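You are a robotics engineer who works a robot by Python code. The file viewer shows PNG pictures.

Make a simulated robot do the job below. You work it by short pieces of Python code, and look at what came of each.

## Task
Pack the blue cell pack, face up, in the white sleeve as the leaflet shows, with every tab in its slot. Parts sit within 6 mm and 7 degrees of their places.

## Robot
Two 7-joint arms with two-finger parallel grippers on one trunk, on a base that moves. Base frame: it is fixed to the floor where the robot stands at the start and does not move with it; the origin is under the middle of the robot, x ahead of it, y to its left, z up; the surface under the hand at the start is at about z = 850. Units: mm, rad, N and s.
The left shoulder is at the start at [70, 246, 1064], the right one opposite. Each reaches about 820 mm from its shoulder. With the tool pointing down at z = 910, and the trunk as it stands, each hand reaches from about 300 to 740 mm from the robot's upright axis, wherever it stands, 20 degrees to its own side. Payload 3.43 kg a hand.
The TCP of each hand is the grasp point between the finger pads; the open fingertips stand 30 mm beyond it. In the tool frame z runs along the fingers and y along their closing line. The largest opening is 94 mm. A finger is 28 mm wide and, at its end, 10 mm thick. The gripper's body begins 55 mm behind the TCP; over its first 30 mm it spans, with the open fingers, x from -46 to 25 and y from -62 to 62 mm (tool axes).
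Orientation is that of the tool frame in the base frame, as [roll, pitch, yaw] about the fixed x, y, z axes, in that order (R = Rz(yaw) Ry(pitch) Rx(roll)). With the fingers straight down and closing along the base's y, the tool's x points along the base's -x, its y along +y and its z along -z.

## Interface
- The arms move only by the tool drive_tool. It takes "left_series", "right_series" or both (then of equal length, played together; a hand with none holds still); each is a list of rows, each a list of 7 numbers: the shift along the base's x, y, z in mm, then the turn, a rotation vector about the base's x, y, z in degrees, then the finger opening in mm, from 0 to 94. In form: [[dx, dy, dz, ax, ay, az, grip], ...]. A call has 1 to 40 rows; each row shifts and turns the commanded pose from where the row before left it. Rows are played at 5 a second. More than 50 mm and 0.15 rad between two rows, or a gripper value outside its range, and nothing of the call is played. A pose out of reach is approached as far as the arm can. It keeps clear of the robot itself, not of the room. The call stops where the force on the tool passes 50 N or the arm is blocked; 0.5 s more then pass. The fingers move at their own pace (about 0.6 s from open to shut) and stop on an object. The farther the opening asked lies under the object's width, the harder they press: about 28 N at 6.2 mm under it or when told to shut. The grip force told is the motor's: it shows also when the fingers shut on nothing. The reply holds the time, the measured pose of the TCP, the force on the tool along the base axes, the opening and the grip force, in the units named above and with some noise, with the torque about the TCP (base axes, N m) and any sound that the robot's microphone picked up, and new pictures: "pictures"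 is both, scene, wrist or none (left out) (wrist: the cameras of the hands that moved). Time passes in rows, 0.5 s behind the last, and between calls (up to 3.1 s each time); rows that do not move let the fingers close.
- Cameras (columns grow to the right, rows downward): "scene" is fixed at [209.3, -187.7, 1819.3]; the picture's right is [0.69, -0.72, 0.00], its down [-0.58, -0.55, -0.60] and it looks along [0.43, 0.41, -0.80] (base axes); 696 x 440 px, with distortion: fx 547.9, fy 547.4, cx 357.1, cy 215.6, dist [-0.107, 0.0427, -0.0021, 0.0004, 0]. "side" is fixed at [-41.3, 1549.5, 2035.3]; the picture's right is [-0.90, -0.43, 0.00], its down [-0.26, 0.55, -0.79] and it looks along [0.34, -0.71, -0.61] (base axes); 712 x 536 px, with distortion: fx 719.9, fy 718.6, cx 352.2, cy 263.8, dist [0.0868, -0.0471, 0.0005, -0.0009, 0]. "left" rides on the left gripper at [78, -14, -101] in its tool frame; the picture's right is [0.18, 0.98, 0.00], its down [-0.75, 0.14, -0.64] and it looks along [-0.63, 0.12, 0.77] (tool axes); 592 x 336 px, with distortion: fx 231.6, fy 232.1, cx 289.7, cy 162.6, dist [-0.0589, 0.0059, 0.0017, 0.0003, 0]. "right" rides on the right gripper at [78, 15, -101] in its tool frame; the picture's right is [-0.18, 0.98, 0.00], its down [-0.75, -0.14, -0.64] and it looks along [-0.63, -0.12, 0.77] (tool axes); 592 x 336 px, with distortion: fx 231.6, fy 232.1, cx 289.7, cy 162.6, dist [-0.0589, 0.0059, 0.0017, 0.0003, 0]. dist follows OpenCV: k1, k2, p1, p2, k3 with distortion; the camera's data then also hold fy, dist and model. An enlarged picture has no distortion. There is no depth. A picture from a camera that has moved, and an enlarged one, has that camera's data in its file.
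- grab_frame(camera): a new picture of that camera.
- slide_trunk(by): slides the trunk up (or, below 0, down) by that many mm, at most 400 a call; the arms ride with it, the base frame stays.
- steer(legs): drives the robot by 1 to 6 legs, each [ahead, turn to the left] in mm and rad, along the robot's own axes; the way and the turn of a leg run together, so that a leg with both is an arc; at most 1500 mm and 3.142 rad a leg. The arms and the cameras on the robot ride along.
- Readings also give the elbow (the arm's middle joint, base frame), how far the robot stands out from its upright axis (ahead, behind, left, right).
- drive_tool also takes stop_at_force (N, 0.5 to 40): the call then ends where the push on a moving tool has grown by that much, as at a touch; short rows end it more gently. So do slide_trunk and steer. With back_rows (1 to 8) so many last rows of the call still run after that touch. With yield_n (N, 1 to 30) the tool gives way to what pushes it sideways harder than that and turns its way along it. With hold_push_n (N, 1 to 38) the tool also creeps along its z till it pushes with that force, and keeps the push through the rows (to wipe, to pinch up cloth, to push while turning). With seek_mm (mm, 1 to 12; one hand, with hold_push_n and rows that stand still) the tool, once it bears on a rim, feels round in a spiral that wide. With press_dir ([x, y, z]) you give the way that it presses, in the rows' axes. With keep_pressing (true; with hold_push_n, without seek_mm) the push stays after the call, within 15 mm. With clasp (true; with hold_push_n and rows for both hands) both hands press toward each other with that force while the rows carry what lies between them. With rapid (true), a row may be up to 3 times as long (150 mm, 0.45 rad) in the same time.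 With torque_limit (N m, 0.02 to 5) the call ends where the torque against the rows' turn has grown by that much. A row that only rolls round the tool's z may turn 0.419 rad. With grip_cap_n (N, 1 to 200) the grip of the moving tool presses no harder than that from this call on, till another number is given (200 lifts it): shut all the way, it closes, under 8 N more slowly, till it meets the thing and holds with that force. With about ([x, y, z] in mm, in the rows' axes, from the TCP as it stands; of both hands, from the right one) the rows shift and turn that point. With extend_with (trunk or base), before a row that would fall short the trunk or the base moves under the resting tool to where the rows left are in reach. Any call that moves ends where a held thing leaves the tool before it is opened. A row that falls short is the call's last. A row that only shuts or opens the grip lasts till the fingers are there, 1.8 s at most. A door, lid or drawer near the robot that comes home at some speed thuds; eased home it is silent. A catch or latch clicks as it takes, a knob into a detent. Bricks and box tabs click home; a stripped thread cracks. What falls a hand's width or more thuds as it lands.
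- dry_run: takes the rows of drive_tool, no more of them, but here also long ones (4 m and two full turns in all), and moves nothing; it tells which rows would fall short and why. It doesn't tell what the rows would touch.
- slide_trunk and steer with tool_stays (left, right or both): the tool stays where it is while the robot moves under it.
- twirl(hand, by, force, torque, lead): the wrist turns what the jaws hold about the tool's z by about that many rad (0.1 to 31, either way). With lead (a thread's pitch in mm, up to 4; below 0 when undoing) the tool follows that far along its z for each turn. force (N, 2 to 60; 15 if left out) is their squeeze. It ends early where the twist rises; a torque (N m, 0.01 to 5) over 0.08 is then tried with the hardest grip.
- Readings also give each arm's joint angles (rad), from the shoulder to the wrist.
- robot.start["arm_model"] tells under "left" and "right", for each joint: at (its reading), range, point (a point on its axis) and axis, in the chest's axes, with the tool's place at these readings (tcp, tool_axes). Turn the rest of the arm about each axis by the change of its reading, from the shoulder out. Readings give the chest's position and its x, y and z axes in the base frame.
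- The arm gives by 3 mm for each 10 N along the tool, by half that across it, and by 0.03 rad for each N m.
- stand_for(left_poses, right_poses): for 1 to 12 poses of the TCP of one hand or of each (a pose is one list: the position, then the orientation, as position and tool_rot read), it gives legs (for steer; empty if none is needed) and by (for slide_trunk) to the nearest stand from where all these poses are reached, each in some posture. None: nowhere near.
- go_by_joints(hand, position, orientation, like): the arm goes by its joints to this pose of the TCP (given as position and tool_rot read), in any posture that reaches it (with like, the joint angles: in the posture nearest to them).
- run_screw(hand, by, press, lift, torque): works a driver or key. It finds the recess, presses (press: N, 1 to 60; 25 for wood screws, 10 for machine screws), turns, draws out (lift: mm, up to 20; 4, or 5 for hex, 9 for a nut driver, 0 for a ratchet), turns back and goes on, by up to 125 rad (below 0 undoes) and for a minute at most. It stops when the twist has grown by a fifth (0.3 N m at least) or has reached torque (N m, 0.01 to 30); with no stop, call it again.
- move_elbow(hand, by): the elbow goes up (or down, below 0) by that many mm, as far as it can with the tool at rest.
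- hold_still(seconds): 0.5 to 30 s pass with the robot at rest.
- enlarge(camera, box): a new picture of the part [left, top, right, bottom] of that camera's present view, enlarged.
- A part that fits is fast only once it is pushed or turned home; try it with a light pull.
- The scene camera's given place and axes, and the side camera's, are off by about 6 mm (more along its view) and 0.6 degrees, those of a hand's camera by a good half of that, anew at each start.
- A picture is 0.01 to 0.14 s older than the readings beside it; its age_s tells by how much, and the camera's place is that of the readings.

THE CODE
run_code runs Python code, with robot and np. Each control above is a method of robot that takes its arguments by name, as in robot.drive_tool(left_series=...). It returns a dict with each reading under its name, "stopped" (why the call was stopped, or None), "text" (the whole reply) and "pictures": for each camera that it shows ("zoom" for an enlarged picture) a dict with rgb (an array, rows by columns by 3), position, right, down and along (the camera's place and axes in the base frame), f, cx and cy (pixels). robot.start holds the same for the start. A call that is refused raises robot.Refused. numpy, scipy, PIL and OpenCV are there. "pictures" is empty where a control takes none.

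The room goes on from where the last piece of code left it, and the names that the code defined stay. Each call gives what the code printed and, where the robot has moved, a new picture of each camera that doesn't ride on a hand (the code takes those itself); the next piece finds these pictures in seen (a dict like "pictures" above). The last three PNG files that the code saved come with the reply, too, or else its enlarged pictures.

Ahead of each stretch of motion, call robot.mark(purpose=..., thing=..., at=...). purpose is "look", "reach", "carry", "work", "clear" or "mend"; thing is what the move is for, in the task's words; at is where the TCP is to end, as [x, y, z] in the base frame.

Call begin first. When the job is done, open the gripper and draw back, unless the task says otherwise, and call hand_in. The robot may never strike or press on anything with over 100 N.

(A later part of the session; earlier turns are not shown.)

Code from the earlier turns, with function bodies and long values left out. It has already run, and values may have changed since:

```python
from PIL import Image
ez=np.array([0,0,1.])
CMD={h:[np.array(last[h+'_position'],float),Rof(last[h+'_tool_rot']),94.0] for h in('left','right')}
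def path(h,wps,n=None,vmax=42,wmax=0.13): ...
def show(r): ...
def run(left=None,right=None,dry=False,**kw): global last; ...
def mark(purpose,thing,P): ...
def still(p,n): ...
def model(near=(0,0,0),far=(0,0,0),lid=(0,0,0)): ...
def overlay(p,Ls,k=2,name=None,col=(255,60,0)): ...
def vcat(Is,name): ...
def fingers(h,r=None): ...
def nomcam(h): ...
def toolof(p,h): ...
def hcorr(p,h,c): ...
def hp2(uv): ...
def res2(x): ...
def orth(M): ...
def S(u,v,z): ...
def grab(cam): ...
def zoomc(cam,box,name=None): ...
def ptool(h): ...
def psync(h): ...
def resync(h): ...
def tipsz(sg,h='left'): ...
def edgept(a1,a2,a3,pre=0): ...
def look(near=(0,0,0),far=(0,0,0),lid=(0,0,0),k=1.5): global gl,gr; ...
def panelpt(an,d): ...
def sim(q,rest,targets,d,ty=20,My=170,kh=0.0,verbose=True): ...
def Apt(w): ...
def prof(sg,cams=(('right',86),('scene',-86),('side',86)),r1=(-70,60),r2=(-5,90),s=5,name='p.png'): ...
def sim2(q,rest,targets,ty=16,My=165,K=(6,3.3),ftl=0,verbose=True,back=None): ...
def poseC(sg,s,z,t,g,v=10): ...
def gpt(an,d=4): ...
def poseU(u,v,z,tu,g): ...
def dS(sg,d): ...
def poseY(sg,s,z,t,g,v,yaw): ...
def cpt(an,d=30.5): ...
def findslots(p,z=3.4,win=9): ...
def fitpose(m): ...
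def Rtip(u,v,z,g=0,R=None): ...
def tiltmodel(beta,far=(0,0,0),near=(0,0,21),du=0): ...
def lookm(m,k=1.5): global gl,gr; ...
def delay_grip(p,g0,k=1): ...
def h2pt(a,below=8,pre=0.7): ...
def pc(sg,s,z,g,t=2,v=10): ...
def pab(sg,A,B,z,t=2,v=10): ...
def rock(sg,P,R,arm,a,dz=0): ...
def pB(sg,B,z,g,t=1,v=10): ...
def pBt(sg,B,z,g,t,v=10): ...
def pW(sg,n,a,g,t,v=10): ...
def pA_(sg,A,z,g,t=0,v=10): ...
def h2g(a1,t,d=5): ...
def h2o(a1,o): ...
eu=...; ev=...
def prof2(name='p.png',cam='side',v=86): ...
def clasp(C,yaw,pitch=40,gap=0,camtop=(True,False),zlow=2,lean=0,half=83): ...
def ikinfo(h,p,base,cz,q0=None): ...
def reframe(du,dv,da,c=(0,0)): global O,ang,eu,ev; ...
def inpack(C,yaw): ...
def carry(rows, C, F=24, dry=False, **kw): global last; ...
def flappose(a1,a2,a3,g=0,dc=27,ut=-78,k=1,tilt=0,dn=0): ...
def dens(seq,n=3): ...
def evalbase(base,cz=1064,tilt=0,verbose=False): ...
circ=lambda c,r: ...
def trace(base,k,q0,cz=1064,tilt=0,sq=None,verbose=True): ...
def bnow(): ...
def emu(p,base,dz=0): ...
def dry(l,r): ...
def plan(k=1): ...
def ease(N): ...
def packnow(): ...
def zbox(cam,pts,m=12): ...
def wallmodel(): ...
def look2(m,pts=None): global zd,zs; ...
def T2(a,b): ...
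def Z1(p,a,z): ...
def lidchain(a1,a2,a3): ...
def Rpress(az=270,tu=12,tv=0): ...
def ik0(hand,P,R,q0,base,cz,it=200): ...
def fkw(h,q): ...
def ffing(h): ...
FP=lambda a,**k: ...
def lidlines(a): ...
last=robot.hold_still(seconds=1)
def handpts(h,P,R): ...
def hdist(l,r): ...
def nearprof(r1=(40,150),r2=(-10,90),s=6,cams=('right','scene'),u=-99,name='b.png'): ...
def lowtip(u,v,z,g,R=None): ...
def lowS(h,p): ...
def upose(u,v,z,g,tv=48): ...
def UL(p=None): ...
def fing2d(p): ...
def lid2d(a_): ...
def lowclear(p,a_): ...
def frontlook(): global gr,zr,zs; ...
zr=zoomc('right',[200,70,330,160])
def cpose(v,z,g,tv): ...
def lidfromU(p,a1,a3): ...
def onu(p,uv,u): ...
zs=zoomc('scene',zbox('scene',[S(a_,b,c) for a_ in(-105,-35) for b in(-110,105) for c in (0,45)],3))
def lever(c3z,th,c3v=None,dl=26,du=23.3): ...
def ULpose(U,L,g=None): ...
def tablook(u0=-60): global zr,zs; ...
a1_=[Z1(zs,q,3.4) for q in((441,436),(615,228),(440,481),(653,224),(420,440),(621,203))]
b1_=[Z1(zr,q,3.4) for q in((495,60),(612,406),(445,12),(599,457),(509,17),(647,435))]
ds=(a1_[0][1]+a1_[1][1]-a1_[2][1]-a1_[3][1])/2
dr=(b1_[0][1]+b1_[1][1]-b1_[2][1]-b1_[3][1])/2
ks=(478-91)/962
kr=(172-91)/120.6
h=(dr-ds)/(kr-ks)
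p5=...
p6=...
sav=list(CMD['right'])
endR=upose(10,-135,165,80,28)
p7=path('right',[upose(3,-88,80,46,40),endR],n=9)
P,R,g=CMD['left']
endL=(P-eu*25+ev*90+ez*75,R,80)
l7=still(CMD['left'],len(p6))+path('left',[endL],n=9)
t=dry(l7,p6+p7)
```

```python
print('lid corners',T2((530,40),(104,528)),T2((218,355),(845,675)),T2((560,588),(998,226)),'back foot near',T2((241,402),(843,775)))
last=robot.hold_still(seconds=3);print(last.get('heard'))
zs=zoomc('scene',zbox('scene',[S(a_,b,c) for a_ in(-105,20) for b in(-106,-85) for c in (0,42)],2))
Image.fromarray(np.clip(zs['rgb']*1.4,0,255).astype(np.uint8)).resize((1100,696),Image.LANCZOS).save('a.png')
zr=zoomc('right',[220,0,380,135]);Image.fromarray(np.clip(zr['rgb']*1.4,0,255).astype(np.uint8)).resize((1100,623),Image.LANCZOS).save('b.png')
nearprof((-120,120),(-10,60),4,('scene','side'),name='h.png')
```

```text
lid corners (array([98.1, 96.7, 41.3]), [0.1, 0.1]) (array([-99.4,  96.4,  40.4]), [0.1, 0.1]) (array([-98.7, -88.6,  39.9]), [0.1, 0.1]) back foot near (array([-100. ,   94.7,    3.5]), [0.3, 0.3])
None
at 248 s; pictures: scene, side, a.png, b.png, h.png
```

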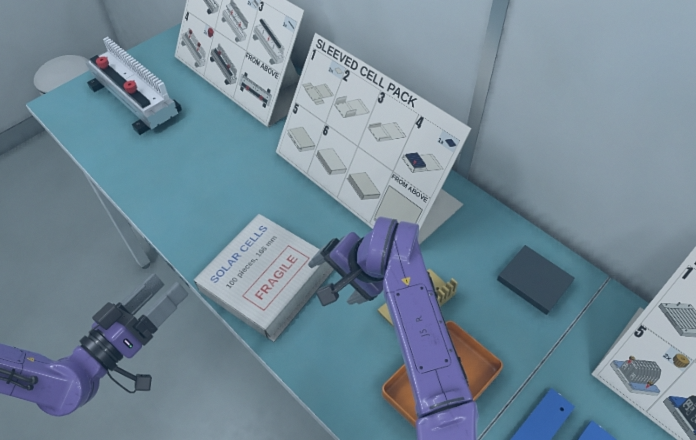

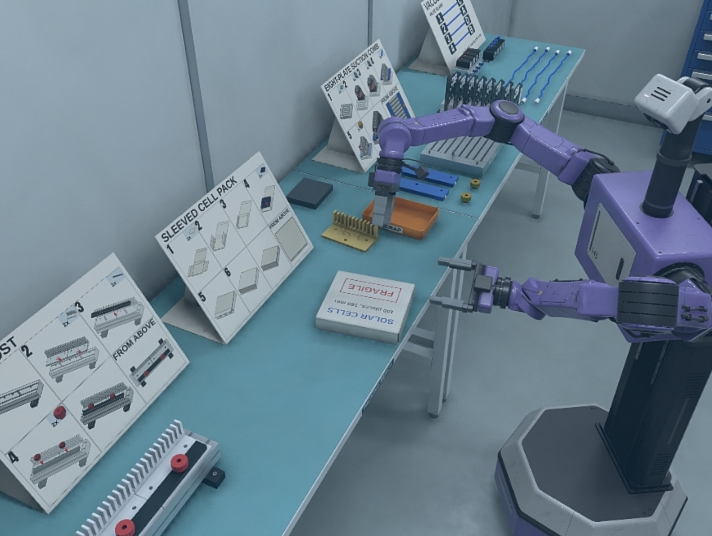

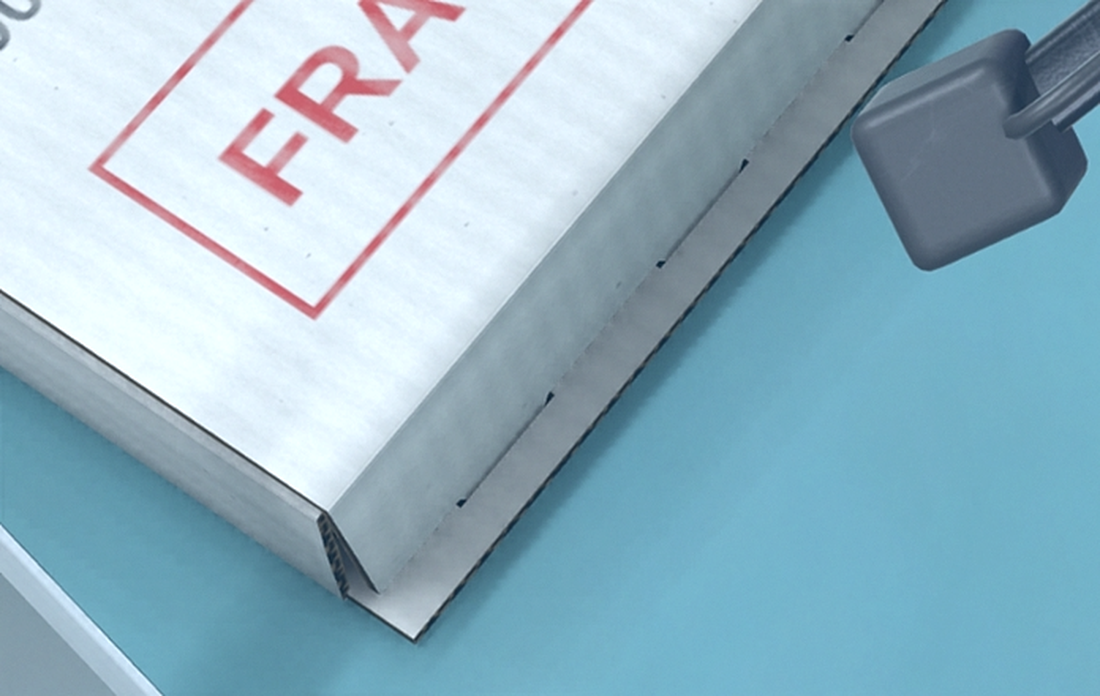

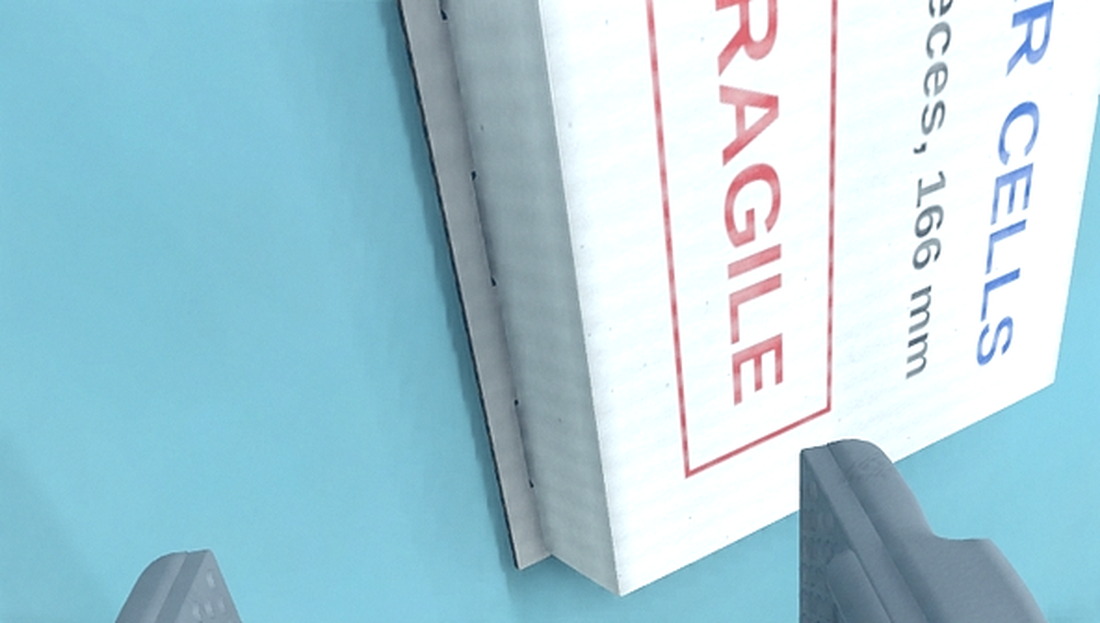

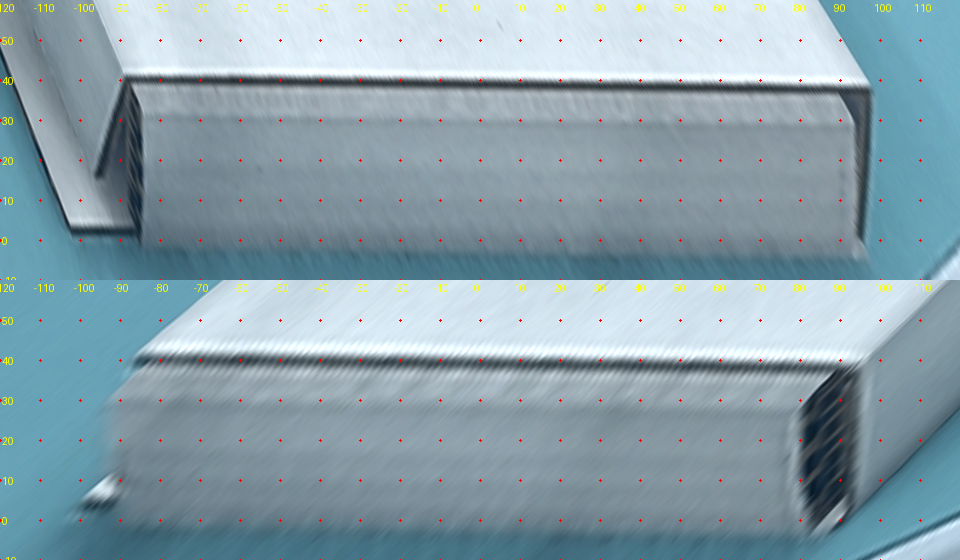

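Request:
hand_in()

```text
Handed in.
```

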